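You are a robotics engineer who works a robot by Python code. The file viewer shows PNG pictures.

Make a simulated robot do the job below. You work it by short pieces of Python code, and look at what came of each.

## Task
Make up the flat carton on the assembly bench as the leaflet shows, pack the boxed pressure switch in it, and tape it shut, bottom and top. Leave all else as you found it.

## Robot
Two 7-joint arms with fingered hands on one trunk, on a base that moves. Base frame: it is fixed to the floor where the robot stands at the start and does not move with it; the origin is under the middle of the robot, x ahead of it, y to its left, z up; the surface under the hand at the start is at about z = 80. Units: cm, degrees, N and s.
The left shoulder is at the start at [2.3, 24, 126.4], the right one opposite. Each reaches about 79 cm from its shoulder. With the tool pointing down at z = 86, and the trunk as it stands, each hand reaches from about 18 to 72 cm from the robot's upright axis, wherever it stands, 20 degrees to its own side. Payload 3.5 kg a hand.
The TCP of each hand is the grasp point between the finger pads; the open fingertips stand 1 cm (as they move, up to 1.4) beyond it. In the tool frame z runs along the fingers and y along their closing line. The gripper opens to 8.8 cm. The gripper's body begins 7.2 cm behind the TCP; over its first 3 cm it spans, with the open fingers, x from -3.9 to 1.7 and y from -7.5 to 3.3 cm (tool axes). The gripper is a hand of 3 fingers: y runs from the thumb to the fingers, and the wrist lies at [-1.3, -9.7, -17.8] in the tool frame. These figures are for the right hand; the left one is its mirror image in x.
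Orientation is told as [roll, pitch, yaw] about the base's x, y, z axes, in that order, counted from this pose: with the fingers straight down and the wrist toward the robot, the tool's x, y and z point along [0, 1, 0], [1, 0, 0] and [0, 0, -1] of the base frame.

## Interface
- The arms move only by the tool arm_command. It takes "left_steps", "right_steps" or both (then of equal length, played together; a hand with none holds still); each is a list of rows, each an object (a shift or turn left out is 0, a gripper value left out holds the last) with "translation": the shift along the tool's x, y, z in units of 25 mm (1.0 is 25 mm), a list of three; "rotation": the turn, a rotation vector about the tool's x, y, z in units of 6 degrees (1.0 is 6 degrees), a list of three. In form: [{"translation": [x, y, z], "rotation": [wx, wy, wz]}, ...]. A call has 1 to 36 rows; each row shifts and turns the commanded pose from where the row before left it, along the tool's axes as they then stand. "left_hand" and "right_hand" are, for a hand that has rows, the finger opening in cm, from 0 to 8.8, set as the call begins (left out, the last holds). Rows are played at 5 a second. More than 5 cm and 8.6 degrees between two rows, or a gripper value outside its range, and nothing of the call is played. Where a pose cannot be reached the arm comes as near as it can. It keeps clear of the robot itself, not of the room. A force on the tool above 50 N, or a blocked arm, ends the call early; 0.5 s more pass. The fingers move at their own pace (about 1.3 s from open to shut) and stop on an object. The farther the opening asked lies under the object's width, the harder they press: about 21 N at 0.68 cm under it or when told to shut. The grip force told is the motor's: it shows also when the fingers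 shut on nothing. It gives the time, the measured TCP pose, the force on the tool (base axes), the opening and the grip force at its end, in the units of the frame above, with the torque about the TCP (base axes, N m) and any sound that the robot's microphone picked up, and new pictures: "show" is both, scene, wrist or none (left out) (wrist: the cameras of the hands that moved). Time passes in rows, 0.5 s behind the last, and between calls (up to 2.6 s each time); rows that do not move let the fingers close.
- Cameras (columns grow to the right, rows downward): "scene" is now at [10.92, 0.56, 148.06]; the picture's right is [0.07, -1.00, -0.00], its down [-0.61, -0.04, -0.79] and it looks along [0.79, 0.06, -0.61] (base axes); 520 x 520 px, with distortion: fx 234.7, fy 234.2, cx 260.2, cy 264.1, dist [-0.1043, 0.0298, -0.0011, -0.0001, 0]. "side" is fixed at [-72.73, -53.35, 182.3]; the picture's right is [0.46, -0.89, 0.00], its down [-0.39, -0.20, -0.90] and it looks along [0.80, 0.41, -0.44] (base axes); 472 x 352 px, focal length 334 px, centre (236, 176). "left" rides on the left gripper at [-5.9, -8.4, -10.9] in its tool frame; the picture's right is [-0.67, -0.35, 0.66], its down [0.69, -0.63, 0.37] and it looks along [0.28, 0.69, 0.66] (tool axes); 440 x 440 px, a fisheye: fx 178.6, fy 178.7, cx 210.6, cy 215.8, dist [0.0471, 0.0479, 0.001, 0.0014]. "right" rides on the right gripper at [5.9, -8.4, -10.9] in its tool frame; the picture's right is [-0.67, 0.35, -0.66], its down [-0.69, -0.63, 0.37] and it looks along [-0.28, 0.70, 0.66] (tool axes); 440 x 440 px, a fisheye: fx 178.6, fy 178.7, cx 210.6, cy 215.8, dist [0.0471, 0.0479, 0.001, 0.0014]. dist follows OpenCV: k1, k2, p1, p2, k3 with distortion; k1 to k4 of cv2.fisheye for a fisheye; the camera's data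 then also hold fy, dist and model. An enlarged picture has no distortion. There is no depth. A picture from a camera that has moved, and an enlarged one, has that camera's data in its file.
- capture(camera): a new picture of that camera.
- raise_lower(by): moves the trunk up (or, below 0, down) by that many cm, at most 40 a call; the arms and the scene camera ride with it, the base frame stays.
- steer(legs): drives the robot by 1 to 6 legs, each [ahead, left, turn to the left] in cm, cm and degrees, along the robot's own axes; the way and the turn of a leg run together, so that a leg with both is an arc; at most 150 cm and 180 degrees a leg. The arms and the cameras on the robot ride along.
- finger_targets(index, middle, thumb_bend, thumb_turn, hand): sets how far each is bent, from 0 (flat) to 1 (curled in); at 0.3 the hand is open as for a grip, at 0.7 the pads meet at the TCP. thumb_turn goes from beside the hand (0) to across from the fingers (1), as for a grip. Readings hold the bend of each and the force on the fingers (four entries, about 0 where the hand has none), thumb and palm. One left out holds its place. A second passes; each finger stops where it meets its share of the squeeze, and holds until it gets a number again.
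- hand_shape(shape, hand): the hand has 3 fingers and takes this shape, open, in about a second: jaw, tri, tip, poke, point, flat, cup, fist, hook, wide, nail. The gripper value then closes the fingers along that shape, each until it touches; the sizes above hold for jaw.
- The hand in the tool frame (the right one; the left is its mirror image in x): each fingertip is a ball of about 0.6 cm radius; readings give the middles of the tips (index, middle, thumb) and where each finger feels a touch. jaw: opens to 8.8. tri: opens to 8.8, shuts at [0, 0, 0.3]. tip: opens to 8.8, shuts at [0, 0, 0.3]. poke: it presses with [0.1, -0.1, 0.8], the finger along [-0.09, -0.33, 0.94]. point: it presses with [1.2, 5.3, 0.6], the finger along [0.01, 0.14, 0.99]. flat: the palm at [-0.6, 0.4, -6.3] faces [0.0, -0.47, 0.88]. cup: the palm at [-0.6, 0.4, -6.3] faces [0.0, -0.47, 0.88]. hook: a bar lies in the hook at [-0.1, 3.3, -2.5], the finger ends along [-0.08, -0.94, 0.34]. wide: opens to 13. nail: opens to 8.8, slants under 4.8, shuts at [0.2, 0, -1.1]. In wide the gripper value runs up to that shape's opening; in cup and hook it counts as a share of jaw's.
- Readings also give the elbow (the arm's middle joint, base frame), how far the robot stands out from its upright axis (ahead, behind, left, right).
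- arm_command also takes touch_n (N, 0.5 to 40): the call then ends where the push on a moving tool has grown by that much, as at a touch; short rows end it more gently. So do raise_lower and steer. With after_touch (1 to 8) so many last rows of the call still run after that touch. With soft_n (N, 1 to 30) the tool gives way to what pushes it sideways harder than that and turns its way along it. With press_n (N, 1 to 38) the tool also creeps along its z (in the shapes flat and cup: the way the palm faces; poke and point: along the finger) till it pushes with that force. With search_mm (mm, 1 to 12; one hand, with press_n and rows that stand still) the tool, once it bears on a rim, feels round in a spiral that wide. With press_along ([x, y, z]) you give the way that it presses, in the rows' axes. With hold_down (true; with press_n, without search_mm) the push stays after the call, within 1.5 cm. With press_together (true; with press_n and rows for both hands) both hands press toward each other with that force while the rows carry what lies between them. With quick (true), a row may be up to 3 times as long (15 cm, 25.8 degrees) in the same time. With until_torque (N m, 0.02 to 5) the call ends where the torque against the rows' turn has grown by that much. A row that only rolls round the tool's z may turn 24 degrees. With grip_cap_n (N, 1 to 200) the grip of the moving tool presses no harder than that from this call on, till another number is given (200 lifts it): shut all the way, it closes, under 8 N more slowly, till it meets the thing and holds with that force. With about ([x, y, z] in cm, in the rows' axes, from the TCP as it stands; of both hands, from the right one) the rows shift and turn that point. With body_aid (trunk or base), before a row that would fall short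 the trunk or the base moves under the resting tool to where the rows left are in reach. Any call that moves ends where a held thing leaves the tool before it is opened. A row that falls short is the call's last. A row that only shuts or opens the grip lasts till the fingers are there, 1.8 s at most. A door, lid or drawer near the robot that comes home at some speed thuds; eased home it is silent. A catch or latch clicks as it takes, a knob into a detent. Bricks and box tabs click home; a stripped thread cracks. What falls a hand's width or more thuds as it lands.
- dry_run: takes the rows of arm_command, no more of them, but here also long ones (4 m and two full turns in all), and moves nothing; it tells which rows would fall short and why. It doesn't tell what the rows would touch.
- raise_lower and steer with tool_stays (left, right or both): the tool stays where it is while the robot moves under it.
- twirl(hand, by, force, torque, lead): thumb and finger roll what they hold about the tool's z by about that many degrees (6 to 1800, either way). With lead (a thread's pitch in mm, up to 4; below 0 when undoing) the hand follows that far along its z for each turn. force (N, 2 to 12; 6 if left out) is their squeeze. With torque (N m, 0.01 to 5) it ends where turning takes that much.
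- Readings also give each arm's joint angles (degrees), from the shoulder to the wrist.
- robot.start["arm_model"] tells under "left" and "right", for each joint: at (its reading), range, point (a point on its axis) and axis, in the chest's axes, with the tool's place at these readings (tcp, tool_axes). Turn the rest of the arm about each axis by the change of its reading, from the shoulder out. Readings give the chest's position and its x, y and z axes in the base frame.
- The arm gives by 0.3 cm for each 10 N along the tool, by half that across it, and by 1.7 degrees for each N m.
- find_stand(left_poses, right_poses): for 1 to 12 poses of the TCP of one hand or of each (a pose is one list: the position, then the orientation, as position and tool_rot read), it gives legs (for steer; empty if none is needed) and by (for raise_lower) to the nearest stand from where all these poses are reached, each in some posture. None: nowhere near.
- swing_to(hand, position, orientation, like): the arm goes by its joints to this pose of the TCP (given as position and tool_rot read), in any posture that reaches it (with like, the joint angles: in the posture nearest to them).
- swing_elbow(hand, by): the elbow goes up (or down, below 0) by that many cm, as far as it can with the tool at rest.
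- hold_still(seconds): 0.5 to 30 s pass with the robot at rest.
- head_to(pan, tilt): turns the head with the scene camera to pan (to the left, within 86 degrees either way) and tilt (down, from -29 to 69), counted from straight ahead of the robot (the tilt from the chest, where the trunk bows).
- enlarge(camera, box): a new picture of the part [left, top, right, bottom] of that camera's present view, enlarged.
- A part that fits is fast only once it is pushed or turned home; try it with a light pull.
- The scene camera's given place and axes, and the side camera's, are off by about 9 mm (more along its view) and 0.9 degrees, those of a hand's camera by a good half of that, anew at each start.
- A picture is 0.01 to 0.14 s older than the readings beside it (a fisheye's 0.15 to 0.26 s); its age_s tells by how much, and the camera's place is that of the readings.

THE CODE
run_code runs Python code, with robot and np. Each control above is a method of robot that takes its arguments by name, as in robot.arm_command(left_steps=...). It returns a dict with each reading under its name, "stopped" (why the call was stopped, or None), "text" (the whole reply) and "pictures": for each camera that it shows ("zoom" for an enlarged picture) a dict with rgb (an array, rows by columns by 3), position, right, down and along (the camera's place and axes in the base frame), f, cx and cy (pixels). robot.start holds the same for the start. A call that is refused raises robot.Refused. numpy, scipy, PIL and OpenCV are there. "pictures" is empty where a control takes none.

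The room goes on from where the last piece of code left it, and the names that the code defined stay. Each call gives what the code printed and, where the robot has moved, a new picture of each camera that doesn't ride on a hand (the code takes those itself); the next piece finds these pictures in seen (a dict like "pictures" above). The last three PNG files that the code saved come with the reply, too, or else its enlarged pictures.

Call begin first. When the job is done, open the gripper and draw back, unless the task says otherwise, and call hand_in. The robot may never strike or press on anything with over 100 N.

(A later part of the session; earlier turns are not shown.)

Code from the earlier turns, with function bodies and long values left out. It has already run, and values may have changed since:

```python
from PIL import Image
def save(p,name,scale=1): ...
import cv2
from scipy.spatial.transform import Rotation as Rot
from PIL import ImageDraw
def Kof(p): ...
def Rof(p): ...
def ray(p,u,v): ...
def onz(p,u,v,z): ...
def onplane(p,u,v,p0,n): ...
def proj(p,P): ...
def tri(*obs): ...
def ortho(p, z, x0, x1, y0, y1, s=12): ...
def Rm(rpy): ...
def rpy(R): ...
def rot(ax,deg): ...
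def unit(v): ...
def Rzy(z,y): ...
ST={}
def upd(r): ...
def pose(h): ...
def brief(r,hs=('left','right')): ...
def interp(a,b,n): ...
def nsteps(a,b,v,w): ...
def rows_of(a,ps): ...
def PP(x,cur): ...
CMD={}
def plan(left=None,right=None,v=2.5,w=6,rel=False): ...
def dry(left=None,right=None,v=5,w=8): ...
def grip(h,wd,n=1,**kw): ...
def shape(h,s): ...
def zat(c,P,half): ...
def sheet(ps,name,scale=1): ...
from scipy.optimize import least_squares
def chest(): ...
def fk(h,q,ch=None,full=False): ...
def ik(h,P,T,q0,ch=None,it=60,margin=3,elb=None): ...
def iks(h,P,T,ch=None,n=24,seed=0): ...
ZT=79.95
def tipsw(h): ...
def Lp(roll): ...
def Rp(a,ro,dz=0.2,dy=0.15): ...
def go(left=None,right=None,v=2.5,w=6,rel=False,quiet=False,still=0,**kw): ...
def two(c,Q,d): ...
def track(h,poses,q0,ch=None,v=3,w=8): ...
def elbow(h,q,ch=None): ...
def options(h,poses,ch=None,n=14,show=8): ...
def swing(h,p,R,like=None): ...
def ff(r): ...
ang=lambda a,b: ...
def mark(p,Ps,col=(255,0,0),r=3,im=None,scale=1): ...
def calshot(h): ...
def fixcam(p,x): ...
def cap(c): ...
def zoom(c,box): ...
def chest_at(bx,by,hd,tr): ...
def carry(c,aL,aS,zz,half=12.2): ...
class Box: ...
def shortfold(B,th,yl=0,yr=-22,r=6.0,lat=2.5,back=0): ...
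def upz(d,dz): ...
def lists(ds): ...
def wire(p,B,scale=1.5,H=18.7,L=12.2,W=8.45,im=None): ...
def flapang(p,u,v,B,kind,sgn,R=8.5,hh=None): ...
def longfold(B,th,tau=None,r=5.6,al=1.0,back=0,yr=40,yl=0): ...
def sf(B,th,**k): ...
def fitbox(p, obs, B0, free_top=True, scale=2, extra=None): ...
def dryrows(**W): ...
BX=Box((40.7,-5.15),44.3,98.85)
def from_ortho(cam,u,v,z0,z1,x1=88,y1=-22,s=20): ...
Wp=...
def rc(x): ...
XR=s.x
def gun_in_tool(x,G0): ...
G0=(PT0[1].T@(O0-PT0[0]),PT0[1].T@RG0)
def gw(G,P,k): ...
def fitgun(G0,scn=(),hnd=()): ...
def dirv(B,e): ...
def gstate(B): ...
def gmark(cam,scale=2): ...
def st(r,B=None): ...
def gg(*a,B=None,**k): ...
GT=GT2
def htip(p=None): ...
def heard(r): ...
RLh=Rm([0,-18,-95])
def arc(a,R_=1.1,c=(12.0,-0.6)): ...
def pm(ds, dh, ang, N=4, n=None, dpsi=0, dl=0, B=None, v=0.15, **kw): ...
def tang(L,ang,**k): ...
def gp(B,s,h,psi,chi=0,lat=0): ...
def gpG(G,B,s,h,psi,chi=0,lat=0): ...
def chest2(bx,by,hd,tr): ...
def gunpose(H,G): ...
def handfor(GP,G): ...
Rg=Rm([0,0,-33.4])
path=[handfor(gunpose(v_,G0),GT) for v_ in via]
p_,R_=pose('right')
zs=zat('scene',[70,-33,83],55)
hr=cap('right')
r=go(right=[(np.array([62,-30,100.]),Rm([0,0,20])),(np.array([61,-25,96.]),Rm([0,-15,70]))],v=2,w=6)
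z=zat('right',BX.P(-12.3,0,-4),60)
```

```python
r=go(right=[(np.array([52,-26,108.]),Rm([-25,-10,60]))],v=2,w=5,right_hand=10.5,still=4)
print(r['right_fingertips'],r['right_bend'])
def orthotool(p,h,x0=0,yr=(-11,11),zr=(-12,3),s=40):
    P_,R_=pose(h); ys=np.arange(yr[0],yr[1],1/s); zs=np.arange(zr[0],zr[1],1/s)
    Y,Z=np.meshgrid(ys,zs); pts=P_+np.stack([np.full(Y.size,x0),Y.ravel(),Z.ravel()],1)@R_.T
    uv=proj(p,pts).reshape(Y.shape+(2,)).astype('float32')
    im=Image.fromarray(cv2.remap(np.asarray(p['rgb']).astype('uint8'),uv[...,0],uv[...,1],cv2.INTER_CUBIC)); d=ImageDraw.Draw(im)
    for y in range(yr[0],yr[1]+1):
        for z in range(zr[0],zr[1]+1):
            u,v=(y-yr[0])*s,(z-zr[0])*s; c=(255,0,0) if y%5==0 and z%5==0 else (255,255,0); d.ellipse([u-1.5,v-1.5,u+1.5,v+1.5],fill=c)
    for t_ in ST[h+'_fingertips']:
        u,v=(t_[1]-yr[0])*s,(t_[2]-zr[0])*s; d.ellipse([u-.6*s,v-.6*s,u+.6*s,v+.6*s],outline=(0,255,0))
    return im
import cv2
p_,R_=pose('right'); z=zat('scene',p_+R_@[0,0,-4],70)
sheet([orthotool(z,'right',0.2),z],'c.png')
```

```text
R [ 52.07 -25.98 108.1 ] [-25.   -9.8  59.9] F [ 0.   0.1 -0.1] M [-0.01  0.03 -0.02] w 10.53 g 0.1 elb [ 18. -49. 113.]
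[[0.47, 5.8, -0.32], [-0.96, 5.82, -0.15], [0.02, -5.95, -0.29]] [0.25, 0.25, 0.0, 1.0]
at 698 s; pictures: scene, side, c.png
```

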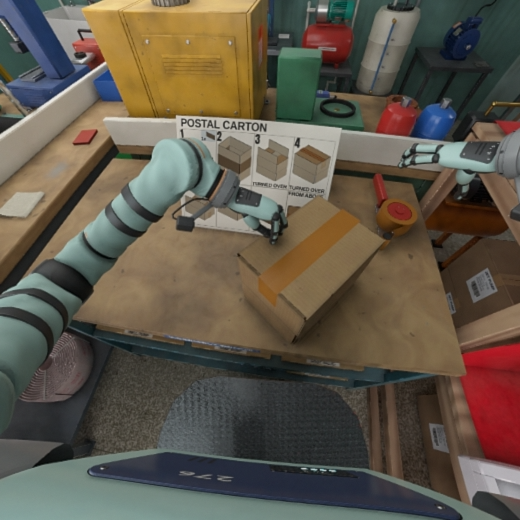

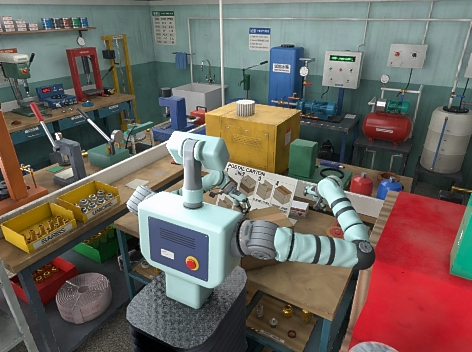

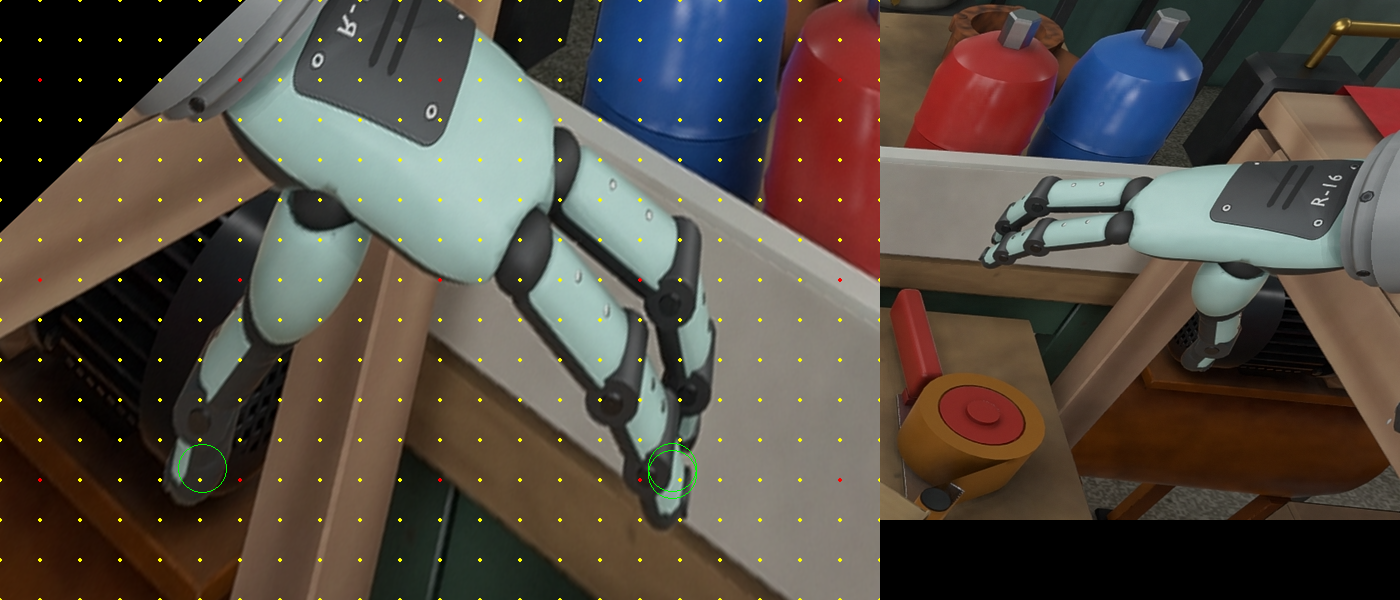

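```python
pl,Rl=pose('left')
r=go(left=[(pl+[0,0,4],Rl)],right=[(np.array([66,-34,94.]),Rg)],v=1.5,w=6,right_hand=13)
zb=zat('scene',BX.P(0,0,-5),95)
sheet([wire(zb,BX,scale=2)],'c.png')
hr=fixcam(cap('right'),XR); 
sheet([mark(zat('scene',[62,-32,85],35),list(Wp.values()),scale=1.6)],'b.png')
```

```text
L [ 42.26   2.6  103.72] [ -0.1 -18.5 -95.2] F [-0.8  0.2 -0.3] M [ 0.    0.02 -0.04] w 0.01 g 20.7 elb [ 29.  38. 105.]
R [ 65.97 -34.04  93.83] [  0.1   0.3 -33.2] F [0.4 0.1 0.2] M [ 0.01  0.01 -0.01] w 12.86 g 0.0 elb [ 29. -38. 108.]
at 702 s; pictures: scene, side, c.png, b.png
```

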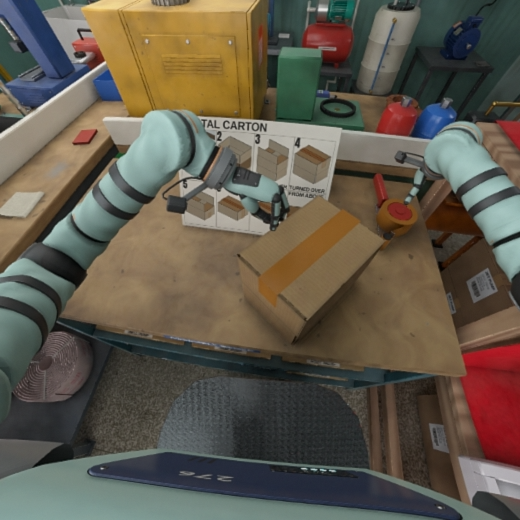

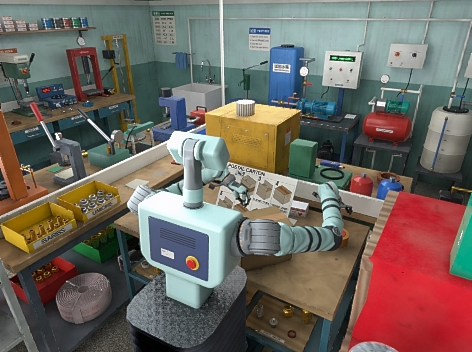

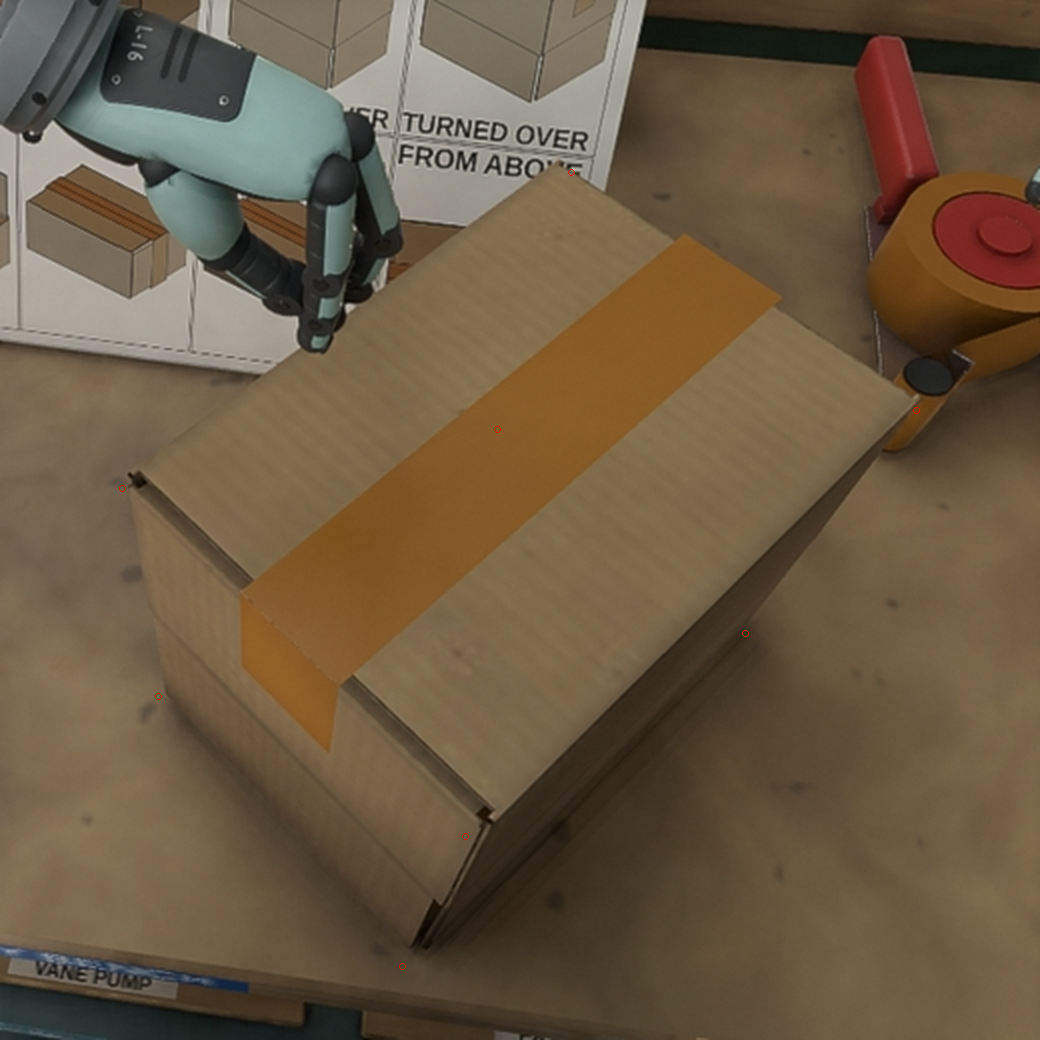

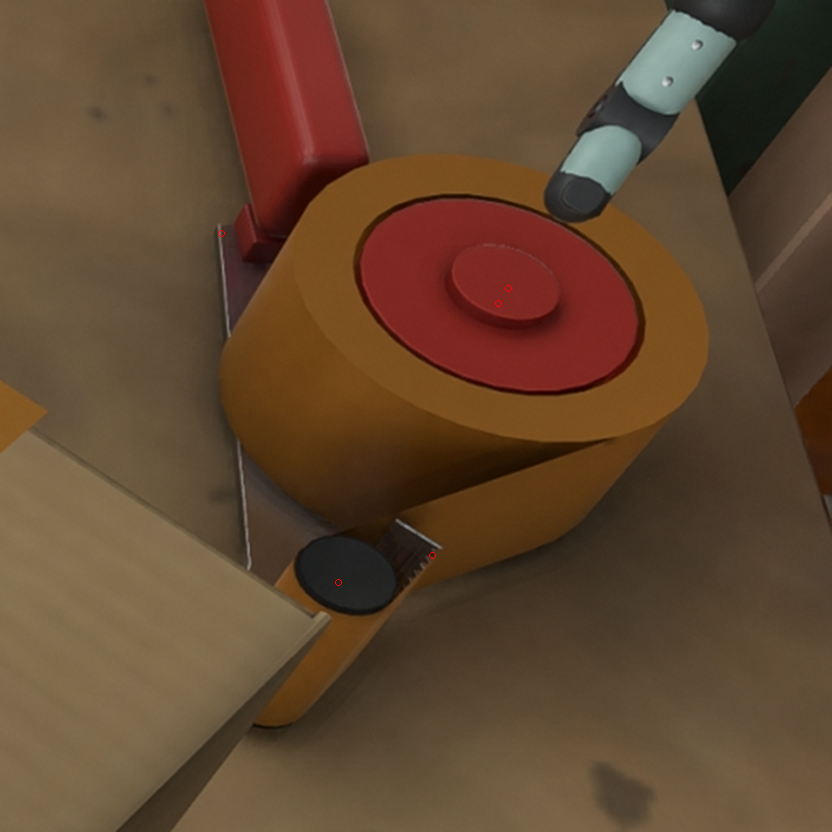

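```python
def bp(p,uvs,z,scale=2): return np.array([onz(p,(u+.5)/scale-.5,(v+.5)/scale-.5,z) for u,v in uvs])
T_=bp(zb,[(241,594),(339,686),(686,234),(783,298)],98.85); C_=bp(zb,[(131,480),(488,824),(920,399),(562,160)],98.6)
print(np.round([BX.loc(x) for x in T_],2)); print(np.round([BX.loc(x) for x in C_],2))
print(np.round([BX.loc(x) for x in bp(zb,[(421,950),(166,694)],ZT)],2))
zg=zat('scene',[62,-32,85],35)
print(bp(zg,[(505,282)],86.0,1.6),bp(zg,[(346,573)],85.7,1.6),bp(zg,[(219,225)],80.25,1.6),bp(zg,[(248,566)],80.25,1.6))
```

```text
[[ 11.83   2.38   0.  ]
 [ 11.66  -2.3    0.  ]
 [-12.99   2.93   0.  ]
 [-13.08  -1.81   0.  ]]
[[ 11.66   8.68  -0.25]
 [ 11.31  -8.62  -0.25]
 [-13.01  -8.2   -0.25]
 [-12.75   9.37  -0.25]]
[[ 11.05  -8.5  -18.9 ]
 [ 11.79   8.39 -18.9 ]]
[[ 66.51 -35.06  86.  ]] [[ 56.26 -28.85  85.7 ]] [[ 74.39 -31.31  80.25]] [[ 60.9  -29.64  80.25]]
at 702 s; pictures: 735_zoom.png
```

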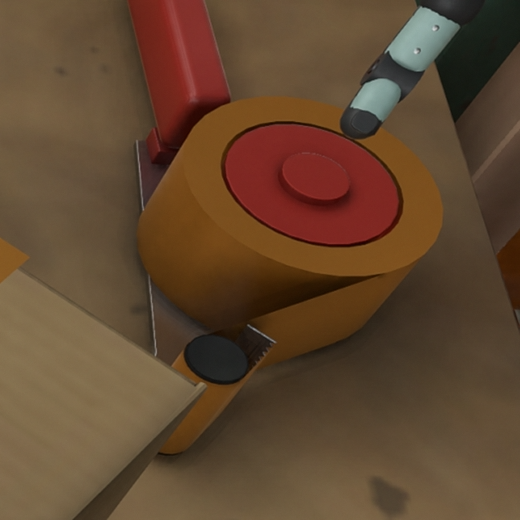

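```python
c_=BX.P(-0.65,0.3,0); BX=Box(c_[:2],43.1,98.85); print(BX.c,BX.gam)
Rg2=Rm([0,0,-32.3])
r=go(right=[(np.array([67.35,-35.1,89.]),Rg2),(np.array([67.35,-35.1,83.9]),Rg2)],v=0.8,w=4,right_hand=13,touch_n=6)
r=upd(robot.arm_command(right_steps=[{}]*12,right_hand=0)); brief(r,['right']); print(r['right_finger forces'],r['right_fingertips'],r['right_mean force'])
sheet([fixcam(cap('right'),XR)],'c.png',1.636)
```

```text
[41.37 -5.39 98.85] 43.1
R [ 67.26 -35.14  83.9 ] [ -0.3   0.1 -32.6] F [0.7 0.3 1. ] M [0.   0.04 0.03] w 12.86 g 0.2 elb [ 30. -35. 105.]
  > right_touch: [-, -, [-0.12, -5.53, -1.51]]
R [ 67.29 -35.17  83.92] [ -0.4   0.1 -32.7] F [ 2.1 -0.6  0.8] M [ 0.01  0.05 -0.07] w 11.4 g 4.9 elb [ 30. -35. 105.]
  > right_touch: [[0.45, 5.13, -1.54], [-0.83, 4.88, 0.05], [-0.09, -5.66, -1.44]]
[2.0, 2.7, 0.0, 0.0, 2.9, 0.0] [[0.46, 5.69, -0.31], [-0.91, 5.36, 0.1], [-0.04, -6.87, -1.13]] [0.9, -0.41, 1.27]
at 710 s; pictures: scene, side, c.png
```

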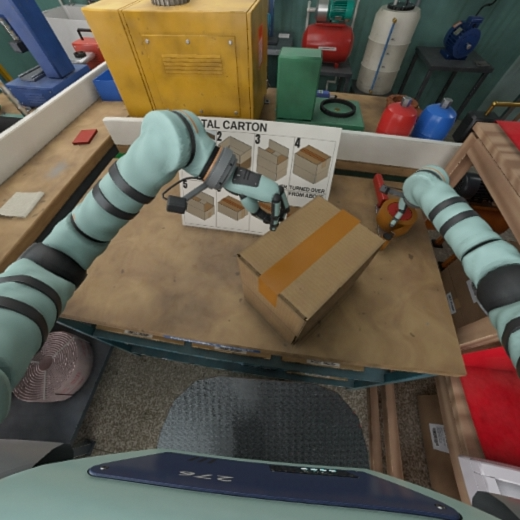

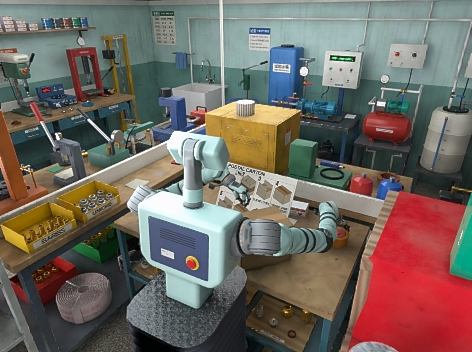

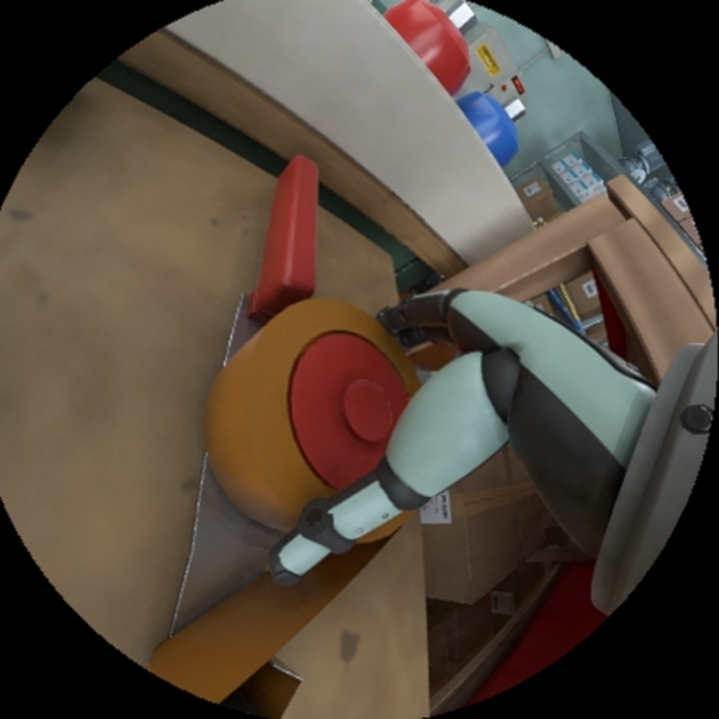

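```python
for i in range(3):
    r=upd(robot.arm_command(right_steps=[{}]*8)); print(r['right_gripper_width'],r['right_finger_force'],r['right_finger forces'],r['right_fingertips'],r['right_touch'],r['right_mean force'],r['right_bend'])
    if r['right_finger forces'][4]>17: break
```

```text
11.4 4.6 [1.9, 2.6, 0.1, 0.1, 3.0, 0.0] [[0.46, 5.69, -0.31], [-0.91, 5.36, 0.1], [-0.04, -6.87, -1.13]] [[0.51, 5.15, -1.51], [-0.94, 4.88, 0.12], [-0.13, -5.65, -1.5]] [1.95, -1.26, 1.77] [0.26, 0.28, 0.0, 1.0]
11.5 5.1 [1.6, 2.8, 0.0, 0.0, 2.8, 0.1] [[0.46, 5.69, -0.31], [-0.91, 5.36, 0.1], [-0.04, -6.87, -1.13]] [[0.51, 4.97, -1.58], [-0.9, 4.9, 0.04], [-0.13, -5.6, -1.47]] [1.7, -0.64, 1.68] [0.27, 0.28, 0.0, 1.0]
11.48 5.1 [1.8, 2.8, 0.1, 0.1, 2.9, 0.1] [[0.46, 5.69, -0.31], [-0.91, 5.36, 0.1], [-0.04, -6.87, -1.13]] [[0.39, 5.03, -1.44], [-0.96, 4.95, 0.04], [-0.09, -5.61, -1.5]] [1.78, -1.14, 1.78] [0.27, 0.28, 0.0, 1.0]
at 716 s; pictures: scene, side
```

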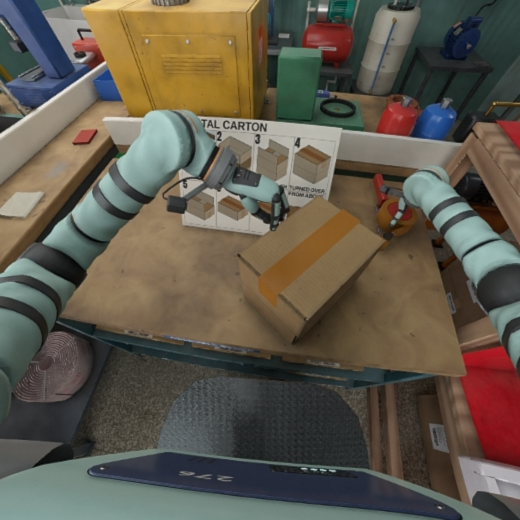

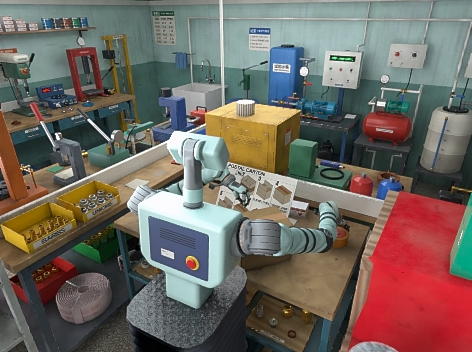

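```python
p0=pose('right')[0].copy(); cen=p0+Rg2@np.array([0,-0.4,0]); print(cen)
CMD.clear()
r=go(right=[(np.r_[cen[:2],85.0],Rg2)],v=0.3,right_hand=12,still=3,quiet=True)
r=go(right=[(np.r_[cen[:2],84.9],Rg2)],v=0.3,right_hand=11.3,still=4,quiet=True); print(r['right_fingertips'],r.get('right_touch'),r['right_finger forces'])
r=go(right=[(np.r_[cen[:2],84.2],Rg2)],v=0.2,still=2,quiet=True); print(r['right_fingertips'],r.get('right_touch'),r['right_finger forces'],r['right_force'])
r=upd(robot.arm_command(right_steps=[{}]*10,right_hand=0)); print(r['right_gripper_width'],r['right_finger_force'],r['right_finger forces'],r['right_fingertips'],r['right_touch'],r['right_mean force'],r['right_bend'])
sheet([fixcam(cap('right'),XR)],'c.png',1.636)
```

```text
[ 66.94 -34.96  83.93]
[[0.47, 5.64, -0.3], [-0.88, 5.17, 0.24], [-0.01, -6.16, -0.54]] [None, [-0.84, 4.85, 0.17], [-0.17, -5.67, -0.41]] [0.0, 2.3, 0.0, 0.1, 1.4, 0.0]
[[0.45, 5.64, -0.21], [-1.02, 5.21, 0.19], [0.05, -6.33, -0.55]] [[0.4, 5.0, -0.99], [-0.83, 4.75, 0.17], [-0.09, -5.7, -0.92]] [0.7, 3.5, 0.0, 0.0, 8.5, 0.1] [-1.2, 1.2, 9.0]
10.15 20.4 [9.3, 8.6, 0.1, 0.1, 23.4, 0.1] [[0.67, 5.46, -0.25], [-1.0, 5.35, 0.22], [0.03, -6.1, -0.31]] [[0.53, 5.16, -0.58], [-0.89, 4.88, 0.13], [-0.16, -5.59, -0.85]] [-2.82, 1.48, 9.57] [0.29, 0.28, 0.0, 0.98]
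at 723 s; pictures: scene, side, c.png
```

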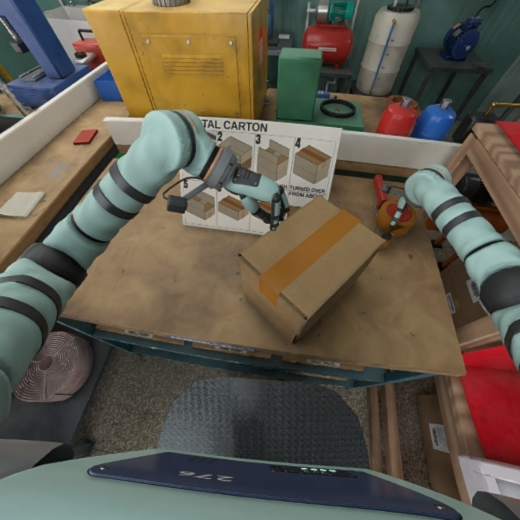

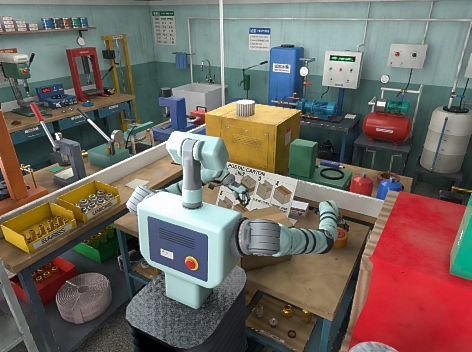

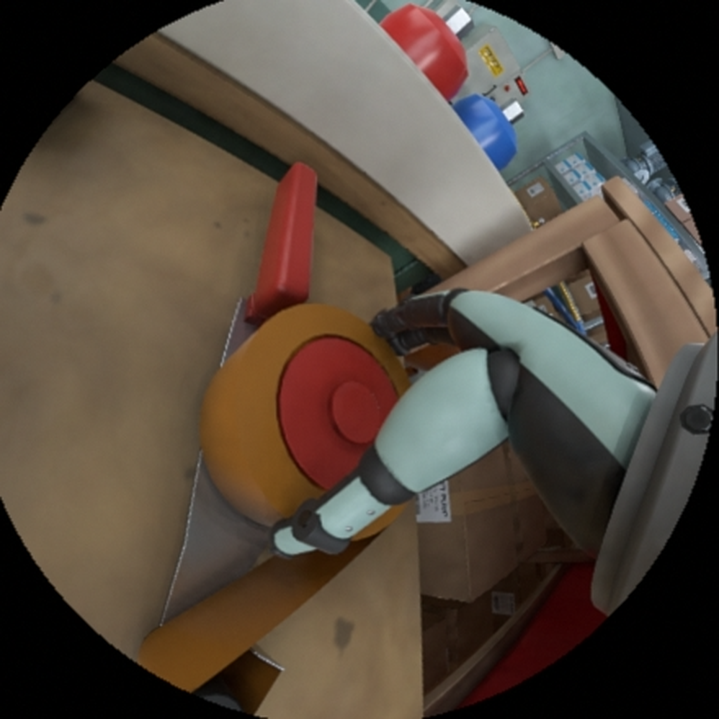

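```python
def rep(r): print('w',r['right_gripper_width'],r['right_finger forces'],'tips',r['right_fingertips'],'touch',r.get('right_touch'),'F',r['right_force'],r['right_position'])
p0=pose('right')[0].copy(); cen=p0+Rg2@np.array([0,-0.45,0]); print(cen)
CMD.clear()
r=go(right=[(np.r_[p0[:2],85.5],Rg2)],v=0.3,right_hand=13,still=4,quiet=True); rep(r)
r=go(right=[(np.r_[cen[:2],85.4],Rg2)],v=0.3,right_hand=11.6,still=4,quiet=True); rep(r)
r=go(right=[(np.r_[cen[:2],84.1],Rg2)],v=0.3,still=2,quiet=True); rep(r)
r=upd(robot.arm_command(right_steps=[{}]*10,right_hand=0)); rep(r)
sheet([fixcam(cap('right'),XR)],'c.png',1.636)
```

```text
[ 66.44 -34.73  84.54]
w 12.97 [0.0, 0.0, 0.0, 0.0, 0.1, 0.1] tips [[0.54, 6.97, -1.22], [-1.03, 7.19, -1.11], [0.02, -7.13, -1.29]] touch None F [0.5, -0.5, -0.4] [66.91, -35.05, 85.07]
w 11.78 [0.0, 0.0, 0.0, 0.0, 0.1, 0.1] tips [[0.49, 6.31, -0.67], [-0.8, 6.32, -0.58], [0.02, -6.4, -0.76]] touch None F [-0.5, 0.8, 0.2] [66.39, -34.72, 85.25]
w 11.84 [0.0, 0.1, 0.1, 0.1, 0.0, 0.0] tips [[0.49, 6.31, -0.67], [-0.8, 6.32, -0.58], [0.02, -6.4, -0.76]] touch None F [0.7, -0.5, -1.3] [66.39, -34.67, 84.11]
w 10.54 [13.8, 7.8, 0.1, 0.0, 19.0, 0.0] tips [[0.59, 5.74, -0.27], [-0.91, 5.55, -0.08], [-0.06, -5.8, -0.3]] touch [[0.51, 5.38, -1.06], [-0.92, 5.13, -0.04], [0.02, -5.27, -1.17]] F [0.7, -0.7, 3.3] [66.49, -34.56, 84.26]
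at 731 s; pictures: scene, side, c.png
```

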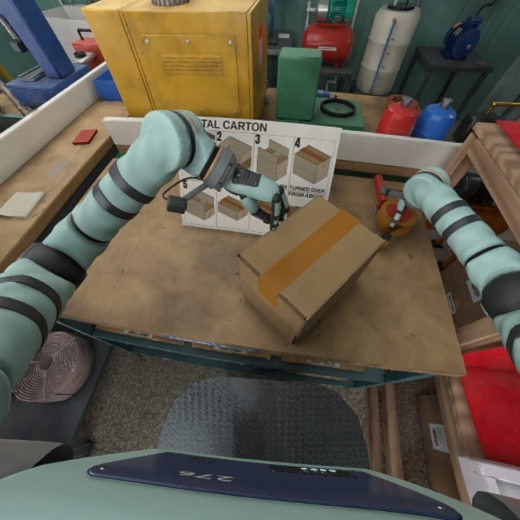

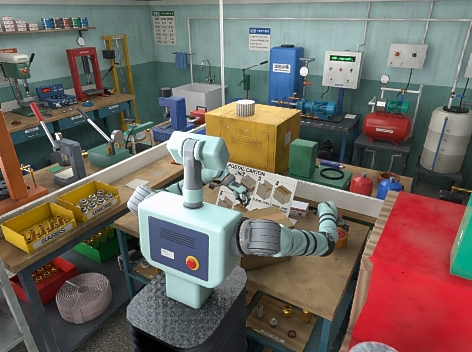

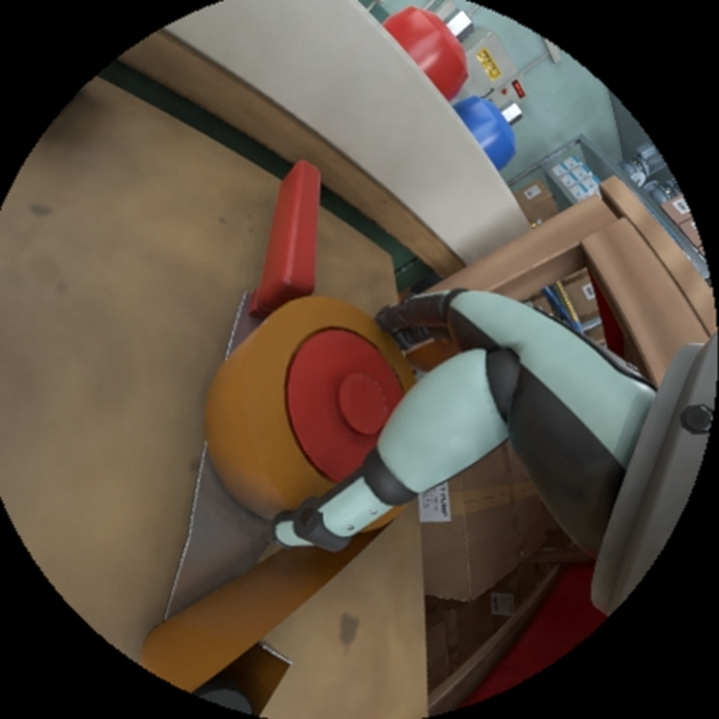

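```python
GT=(np.array([-0.25,-12.0,1.24]),G0[1].copy()); GFRESH=GT
pg=pose('right')[0].copy(); PG=pg.copy()
UP=[(pg+[-1,0.5,8.5],Rg2),(np.array([56,-31,103.]),Rm([0,0,15])),(np.array([54,-25,111.]),Rm([0,-45,46]))]
CMD.clear()
r=go(right=[(pg+[0,0,2],Rg2)],v=0.7,quiet=True); rep(r)
r=go(right=UP+[gp(BX,-16.5,4,62)],v=2.2,w=5.5,quiet=True); rep(r); st(r)
zs=zat('scene',gw(GT,pose('right'),[6,3,0]),80); hr=cap('right'); sd=zat('side',gw(GT,pose('right'),[12,3,0]),55)
sheet([gmark(zs,1.6),gmark(fixcam(hr,XR),1.636)],'c.png'); sheet([gmark(sd,2)],'b.png')
```

```text
w 10.3 [13.0, 7.2, 0.0, 0.0, 19.6, 0.0] tips [[0.67, 5.71, -0.22], [-1.05, 5.48, 0.03], [-0.1, -5.93, -0.21]] touch [[0.58, 5.3, -0.87], [-0.94, 5.13, 0.12], [-0.05, -5.41, -1.1]] F [-0.4, 1.7, -4.7] [66.39, -34.87, 86.14]
w 10.2 [8.1, 8.5, 0.1, 0.0, 20.3, 0.1] tips [[0.51, 5.63, -0.14], [-0.93, 5.41, 0.06], [-0.1, -5.93, -0.21]] touch [[0.38, 5.17, -0.82], [-0.9, 5.06, 0.14], [0.0, -5.54, -0.91]] F [0.4, -0.2, -5.0] [52.75, -17.89, 114.75]
gun [-16.44   0.01   3.92  61.79] F t,n,z [-0.43  0.13 -0.7 ] M [ 0.1  -0.04 -0.02] L [0.48 0.51 0.3 ] touch [[0.38, 5.17, -0.82], [-0.9, 5.06, 0.14], [0.0, -5.54, -0.91]] elb [ 16. -27.  91.]
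at 739 s; pictures: scene, side, c.png, b.png
```

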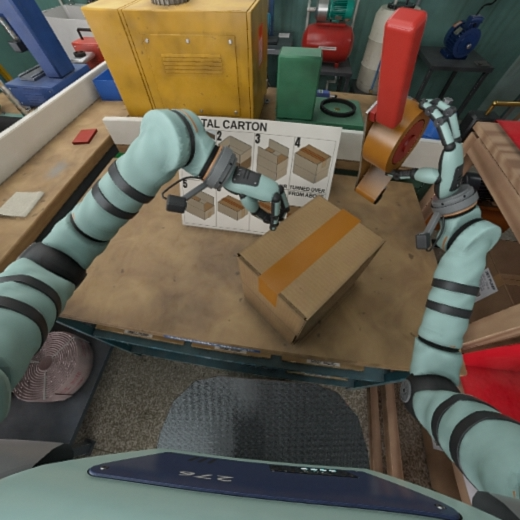

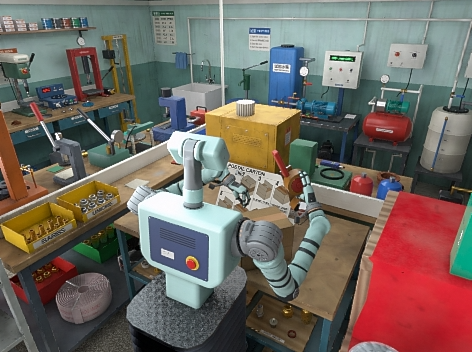

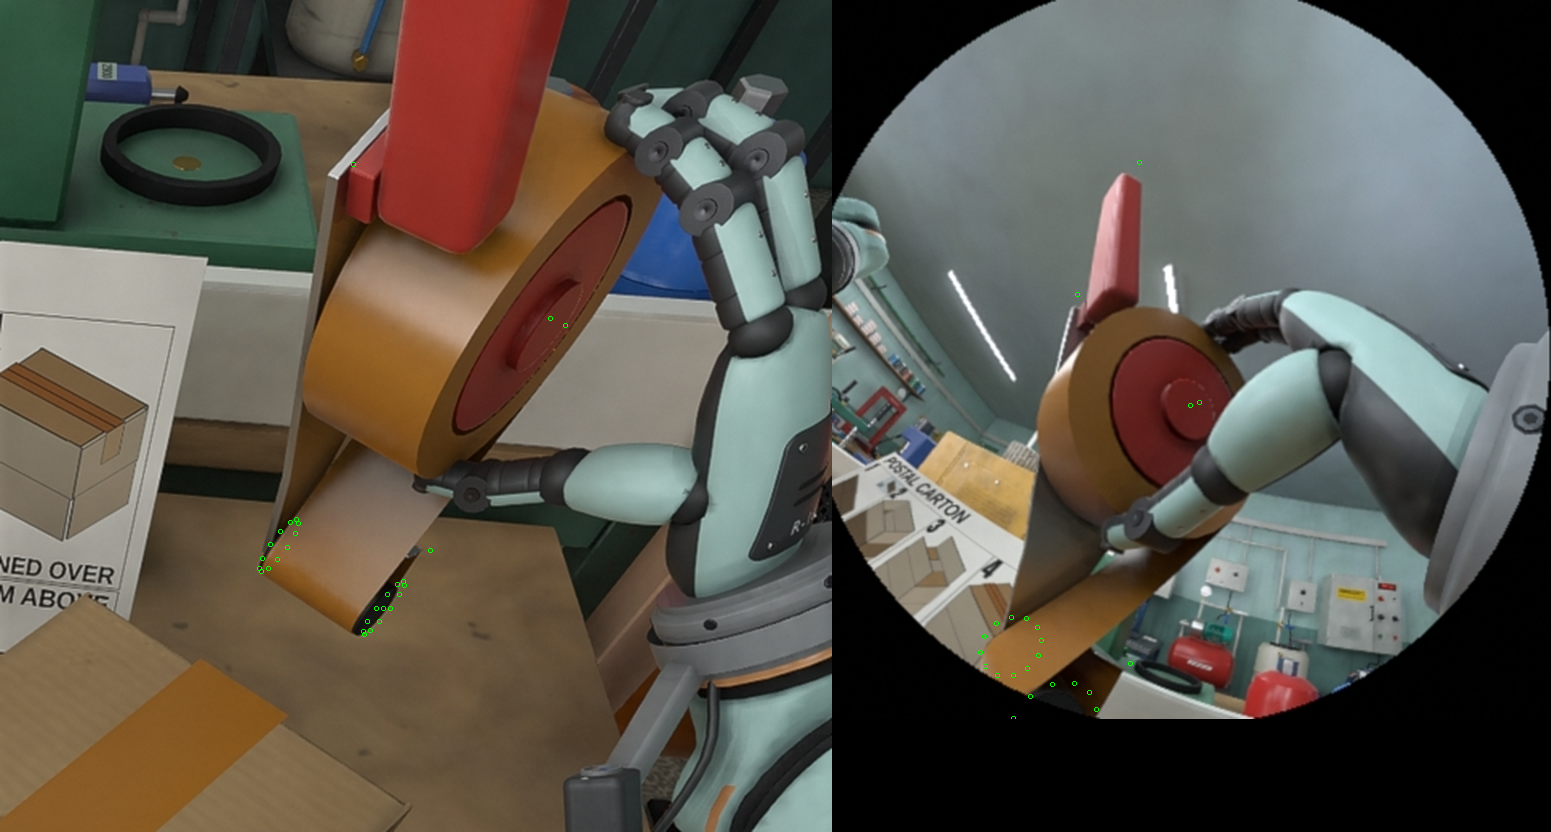

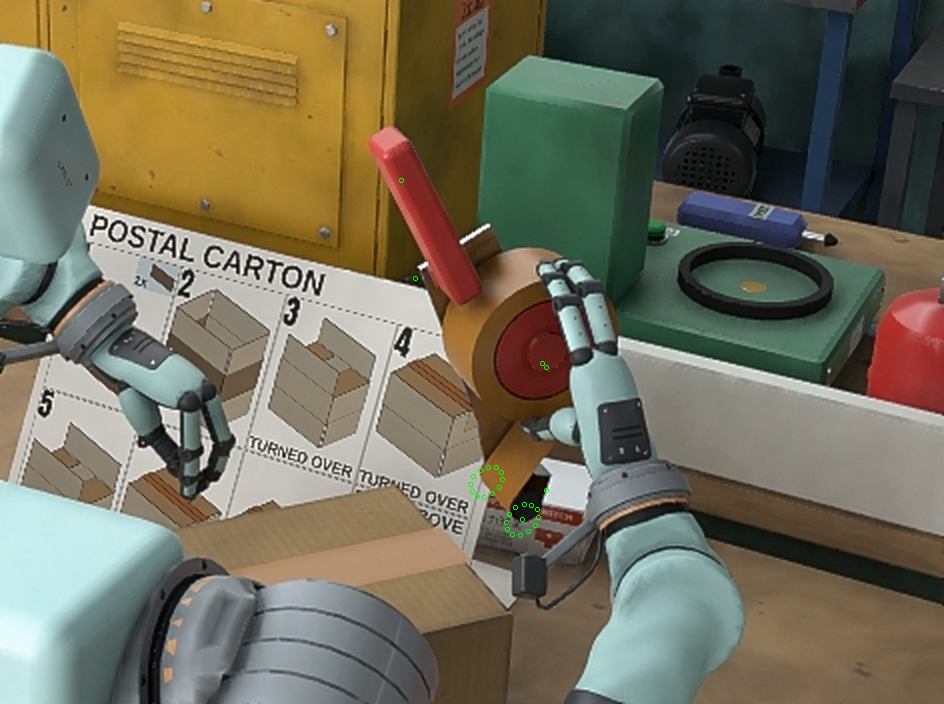

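```python
def fit2(Gref,shifts,cam,scn=()):
    P_=pose('right'); c=fixcam(cam,XR)
    def f(x):
        G=gun_in_tool(x,Gref); e=[((proj(c,gw(G,P_,k))[0]-proj(c,gw(Gref,P_,k))[0])*1.636-np.array(d))/2 for k,d in shifts.items()]
        for z,ob,s_ in scn: e+=[(proj(z,gw(G,P_,k))[0]*s_-np.array(uv))/6 for k,uv in ob.items()]
        e.append((G[0]+G[1]@[10.3,6.1,0]-(Gref[0]+Gref[1]@[10.3,6.1,0]))[1:2]/0.15)
        return np.r_[np.concatenate(e),x[:3]/1.5,x[3:]/10]
    s=least_squares(f,np.zeros(6)); print('dx',s.x,'res',np.round(f(s.x)[:-6],1)); return gun_in_tool(s.x,Gref)
Gn=fit2(GFRESH,{'hend':(-10,14),'knob':(-7,5),'plate':(-5,15)},hr,[(zs,{'roller':(382,603),'knob':(552,322)},1.6)])
print(Gn, np.degrees(Rot.from_matrix(Gn[1]@GFRESH[1].T).as_rotvec()))
GT=Gn
sheet([gmark(zs,1.6),gmark(fixcam(hr,XR),1.636)],'c.png')
RUN=[(-15,-3.4,72),(-13.5,-3.4,72),(-13,1,60),(0,1.2,58),(12.5,1,42),(13.5,-5,40),(13.5,-5,52),(17,3,55)]
for bx in (0,-5,-9):
    ch=chest_at(bx,2,0,-8); wv,Q=track('right',[pose('right')]+[gp(BX,*x) for x in RUN],ST['right_joint angles'],ch)
    print(bx,round(wv,2),np.round(Q[[1,4,6,7]]).tolist(),[np.round(elbow('right',q_,ch)).tolist() for q_ in Q[[1,4,6,7]]])
    print('  left',ik('left',BX.P(4.5,6.5,0.4),RLh,ST['left_joint angles'],ch))
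```

```text
dx [-0.35 -0.11  0.23 -1.85 -2.65 -0.42] res [-0.5  0.2  0.1  0.1  0.5 -0.6 -0.2  0.1 -0.  -0.6 -0.7]
(array([ -0.6 , -12.11,   1.47]), array([[ 0.53, -0.85, -0.06],
       [ 0.85,  0.53, -0.03],
       [ 0.05, -0.03,  1.  ]])) [ 1.3  -2.96 -0.43]
0 0.64 [[19.0, 4.0, 20.0, 98.0, 139.0, -58.0, -62.0], [1.0, -7.0, 1.0, 129.0, 119.0, -52.0, -64.0], [-27.0, -11.0, -26.0, 131.0, 122.0, -67.0, -101.0], [-27.0, -13.0, -24.0, 130.0, 124.0, -62.0, -95.0]] [[14.0, -24.0, 90.0], [4.0, -18.0, 88.0], [-9.0, -14.0, 92.0], [-9.0, -13.0, 92.0]]
  left (array([ 50.04,  32.9 , -32.45, 103.45, 114.55, -84.79, -12.64]), 0.002574315430255074)
-5 0.01 [[28.0, 5.0, 22.0, 85.0, 140.0, -60.0, -66.0], [10.0, -6.0, 4.0, 120.0, 120.0, -52.0, -66.0], [-16.0, -13.0, -20.0, 125.0, 120.0, -65.0, -97.0], [-16.0, -15.0, -18.0, 124.0, 122.0, -60.0, -91.0]] [[13.0, -24.0, 91.0], [4.0, -19.0, 89.0], [-9.0, -14.0, 90.0], [-9.0, -13.0, 90.0]]
  left (array([ 55.12,  29.78, -31.69,  89.92, 118.24, -87.55, -19.61]), 0.025169012409421623)
-9 0.01 [[35.0, 6.0, 24.0, 74.0, 142.0, -63.0, -69.0], [17.0, -6.0, 7.0, 112.0, 121.0, -53.0, -68.0], [-7.0, -15.0, -15.0, 119.0, 120.0, -65.0, -95.0], [-7.0, -17.0, -13.0, 118.0, 122.0, -60.0, -89.0]] [[13.0, -24.0, 94.0], [4.0, -19.0, 89.0], [-9.0, -13.0, 89.0], [-9.0, -13.0, 90.0]]
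  left (array([ 59.98,  26.79, -31.11,  77.31, 120.87, -90.03, -25.75]), 0.00272601023872188)
at 739 s; pictures: c.png
```

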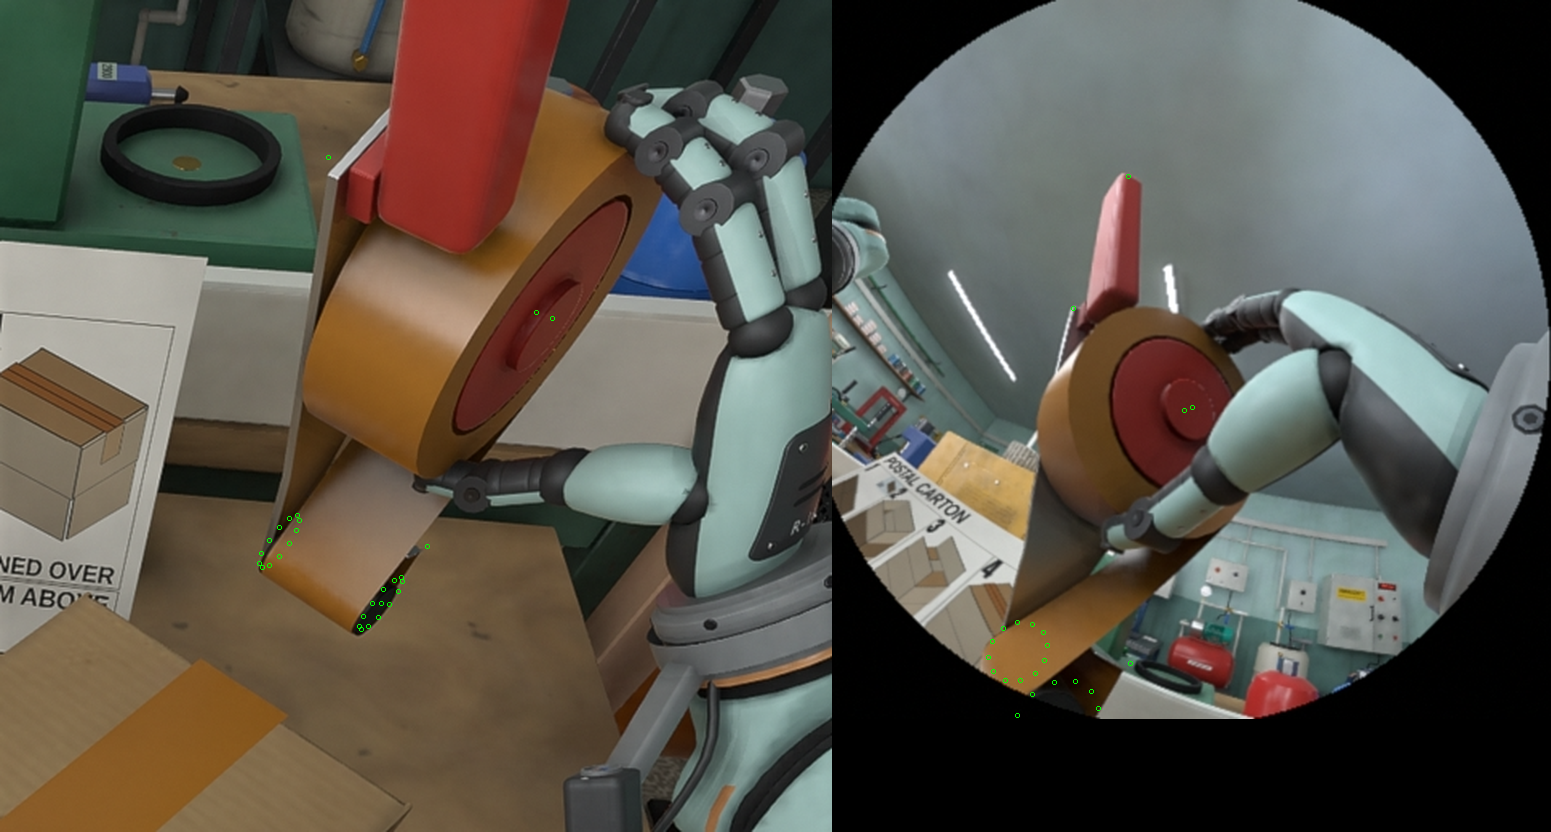

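```python
r=upd(robot.steer(legs=[[-8,-3,0]],tool_stays='both')); CMD.clear(); brief(r); print(r['robot x, y, heading'])
r=go(left=[(BX.P(4,6.4,1.6),RLh),(BX.P(4,6.4,0.4),RLh)],v=0.8,still=2)
st(r)
dry(right=[gp(BX,*x) for x in RUN],v=3)
```

```text
L [ 42.38   2.64 103.7 ] [ -0.1 -18.5 -95.1] F [ 0.2 -0.3  0.3] M [ 0.03 -0.03  0.01] w 0.01 g 20.9 elb [ 24.  34. 107.]
R [ 52.78 -17.78 114.82] [ 99.1 -86.8 -52. ] F [ 0.6  0.1 -4.5] M [-0.09  0.04  0.  ] w 10.17 g 20.3 elb [ 15. -27.  94.]
  > right_touch: [[0.46, 5.11, -0.75], [-0.93, 5.04, 0.1], [0.0, -5.38, -0.93]]
[-8.07, -0.65, -0.3]
L [42.58  1.97 99.58] [  0.4 -18.1 -95.4] F [-0.1 -0.5 10.4] M [-0.02 -0.04  0.  ] w 0.01 g 21.0 elb [ 23.  33. 105.]
  > left_touch: [-, [0.63, -0.06, 0.35], -]
  > right_touch: [[0.4, 5.17, -0.71], [-1.03, 5.15, 0.05], [-0.01, -5.42, -0.89]]
gun [-16.76   0.29   3.84  61.33] F t,n,z [ 1.51 -0.59 -0.2 ] M [ 0.09 -0.07  0.  ] L [-0.27 -0.43 10.4 ] touch [[0.4, 5.17, -0.71], [-1.03, 5.15, 0.05], [-0.01, -5.42, -0.89]] elb [ 15. -27.  94.]
every row is in reach
right fingertips at the last pose, as now bent (base frame): [[26.1, 6.0, 119.5], [27.4, 5.2, 119.3], [27.1, 5.4, 107.9]]
at 743 s; pictures: scene, side
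```

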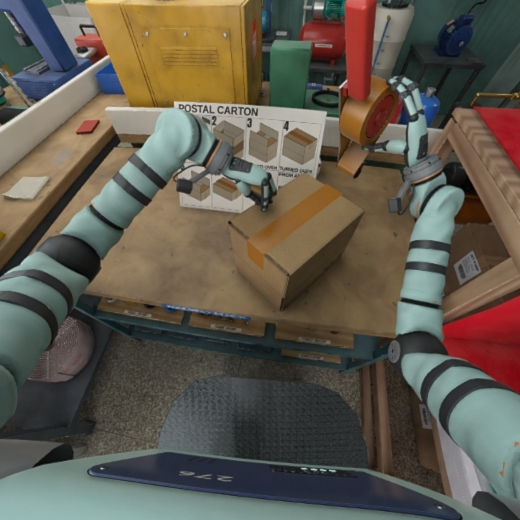

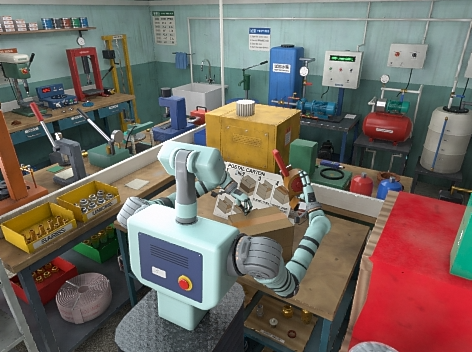

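```python
def fs(s,h,psi,chi=0,v=0.2,w=1.5,still=3,B=None,lat=0,show=True):
    B=B or BX
    rw,cur=plan(None,[gp(B,s,h,psi,chi,lat)],v,w,True); r=upd(robot.arm_command(right_steps=rw['right']+[{}]*still))
    r['bad']=bool(r['stopped']) or 'out of reach' in r['text']; CMD['right']=pose('right') if r['bad'] else cur['right']
    F=np.array(r.get('right_mean force',r['right_force']))+[0,0,4.35]; r['f']=np.array([F@B.t,F[2]]); FL=np.array(r.get('left_mean force',r['left_force']))
    if show: print('cmd',np.round([s,h,psi],2),'at',np.round(gstate(B),2),'Ft,n,z',np.round([F@B.t,F@B.n,F[2]],1),'Mn',round(float(np.array(r['right_moment'])@B.n),2),'L',np.round([FL@B.t,FL[2]],1),'w',r['right_gripper_width'],heard(r),r['stopped'] or '')
    return r
r=go(left=[(BX.P(4,6.4,0.22),RLh)],v=0.2,quiet=True)
r=fs(-15.2,0,66,v=0.8,w=2,still=0); r=fs(-14.5,-3.5,71,v=0.6,w=2)
s_=-14.1
while s_<-12.9:
    r=fs(s_,-3.5,71)
    f=-r['f'][0]
    if f>3.2 or r['bad'] or heard(r): break
    s_+=0.25 if f<1 else max(0.07,min(0.2,(3.7-f)/12))
hr=cap('right'); sheet([gmark(fixcam(hr,XR),1.636),gmark(zat('scene',BX.P(-13,0,0),45),1.4)],'c.png')
```

```text
cmd [-15.2   0.   66. ] at [-15.35   0.07   0.06  66.  ] Ft,n,z [0.2 0.5 1.1] Mn -0.08 L [ 3.  18.2] w 10.27  
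cmd [-14.5  -3.5  71. ] at [-14.83   0.13  -3.5   70.87] Ft,n,z [ 0.2 -0.6  0.3] Mn -0.04 L [ 2.4 18.7] w 10.27  
cmd [-14.1  -3.5  71. ] at [-14.32   0.04  -3.58  70.87] Ft,n,z [ 0.2  0.1 -0. ] Mn -0.02 L [ 2.3 19. ] w 10.16  
cmd [-13.85  -3.5   71.  ] at [-14.17   0.11  -3.44  70.87] Ft,n,z [-0.3 -0.2  0.3] Mn -0.01 L [ 2.  18.7] w 10.16  
cmd [-13.6  -3.5  71. ] at [-13.83   0.09  -3.49  70.87] Ft,n,z [ 0.2 -0.1  0.3] Mn -0.03 L [ 1.9 19. ] w 10.16  
cmd [-13.35  -3.5   71.  ] at [-13.5    0.07  -3.51  70.77] Ft,n,z [-0.4 -0.2  0.5] Mn -0.12 L [ 2.5 19. ] w 10.16  
cmd [-13.1  -3.5  71. ] at [-13.39   0.03  -3.6   70.57] Ft,n,z [-1.3 -0.3  0.3] Mn -0.22 L [ 2.5 18.8] w 10.16
at 754 s; pictures: scene, side, c.png
```

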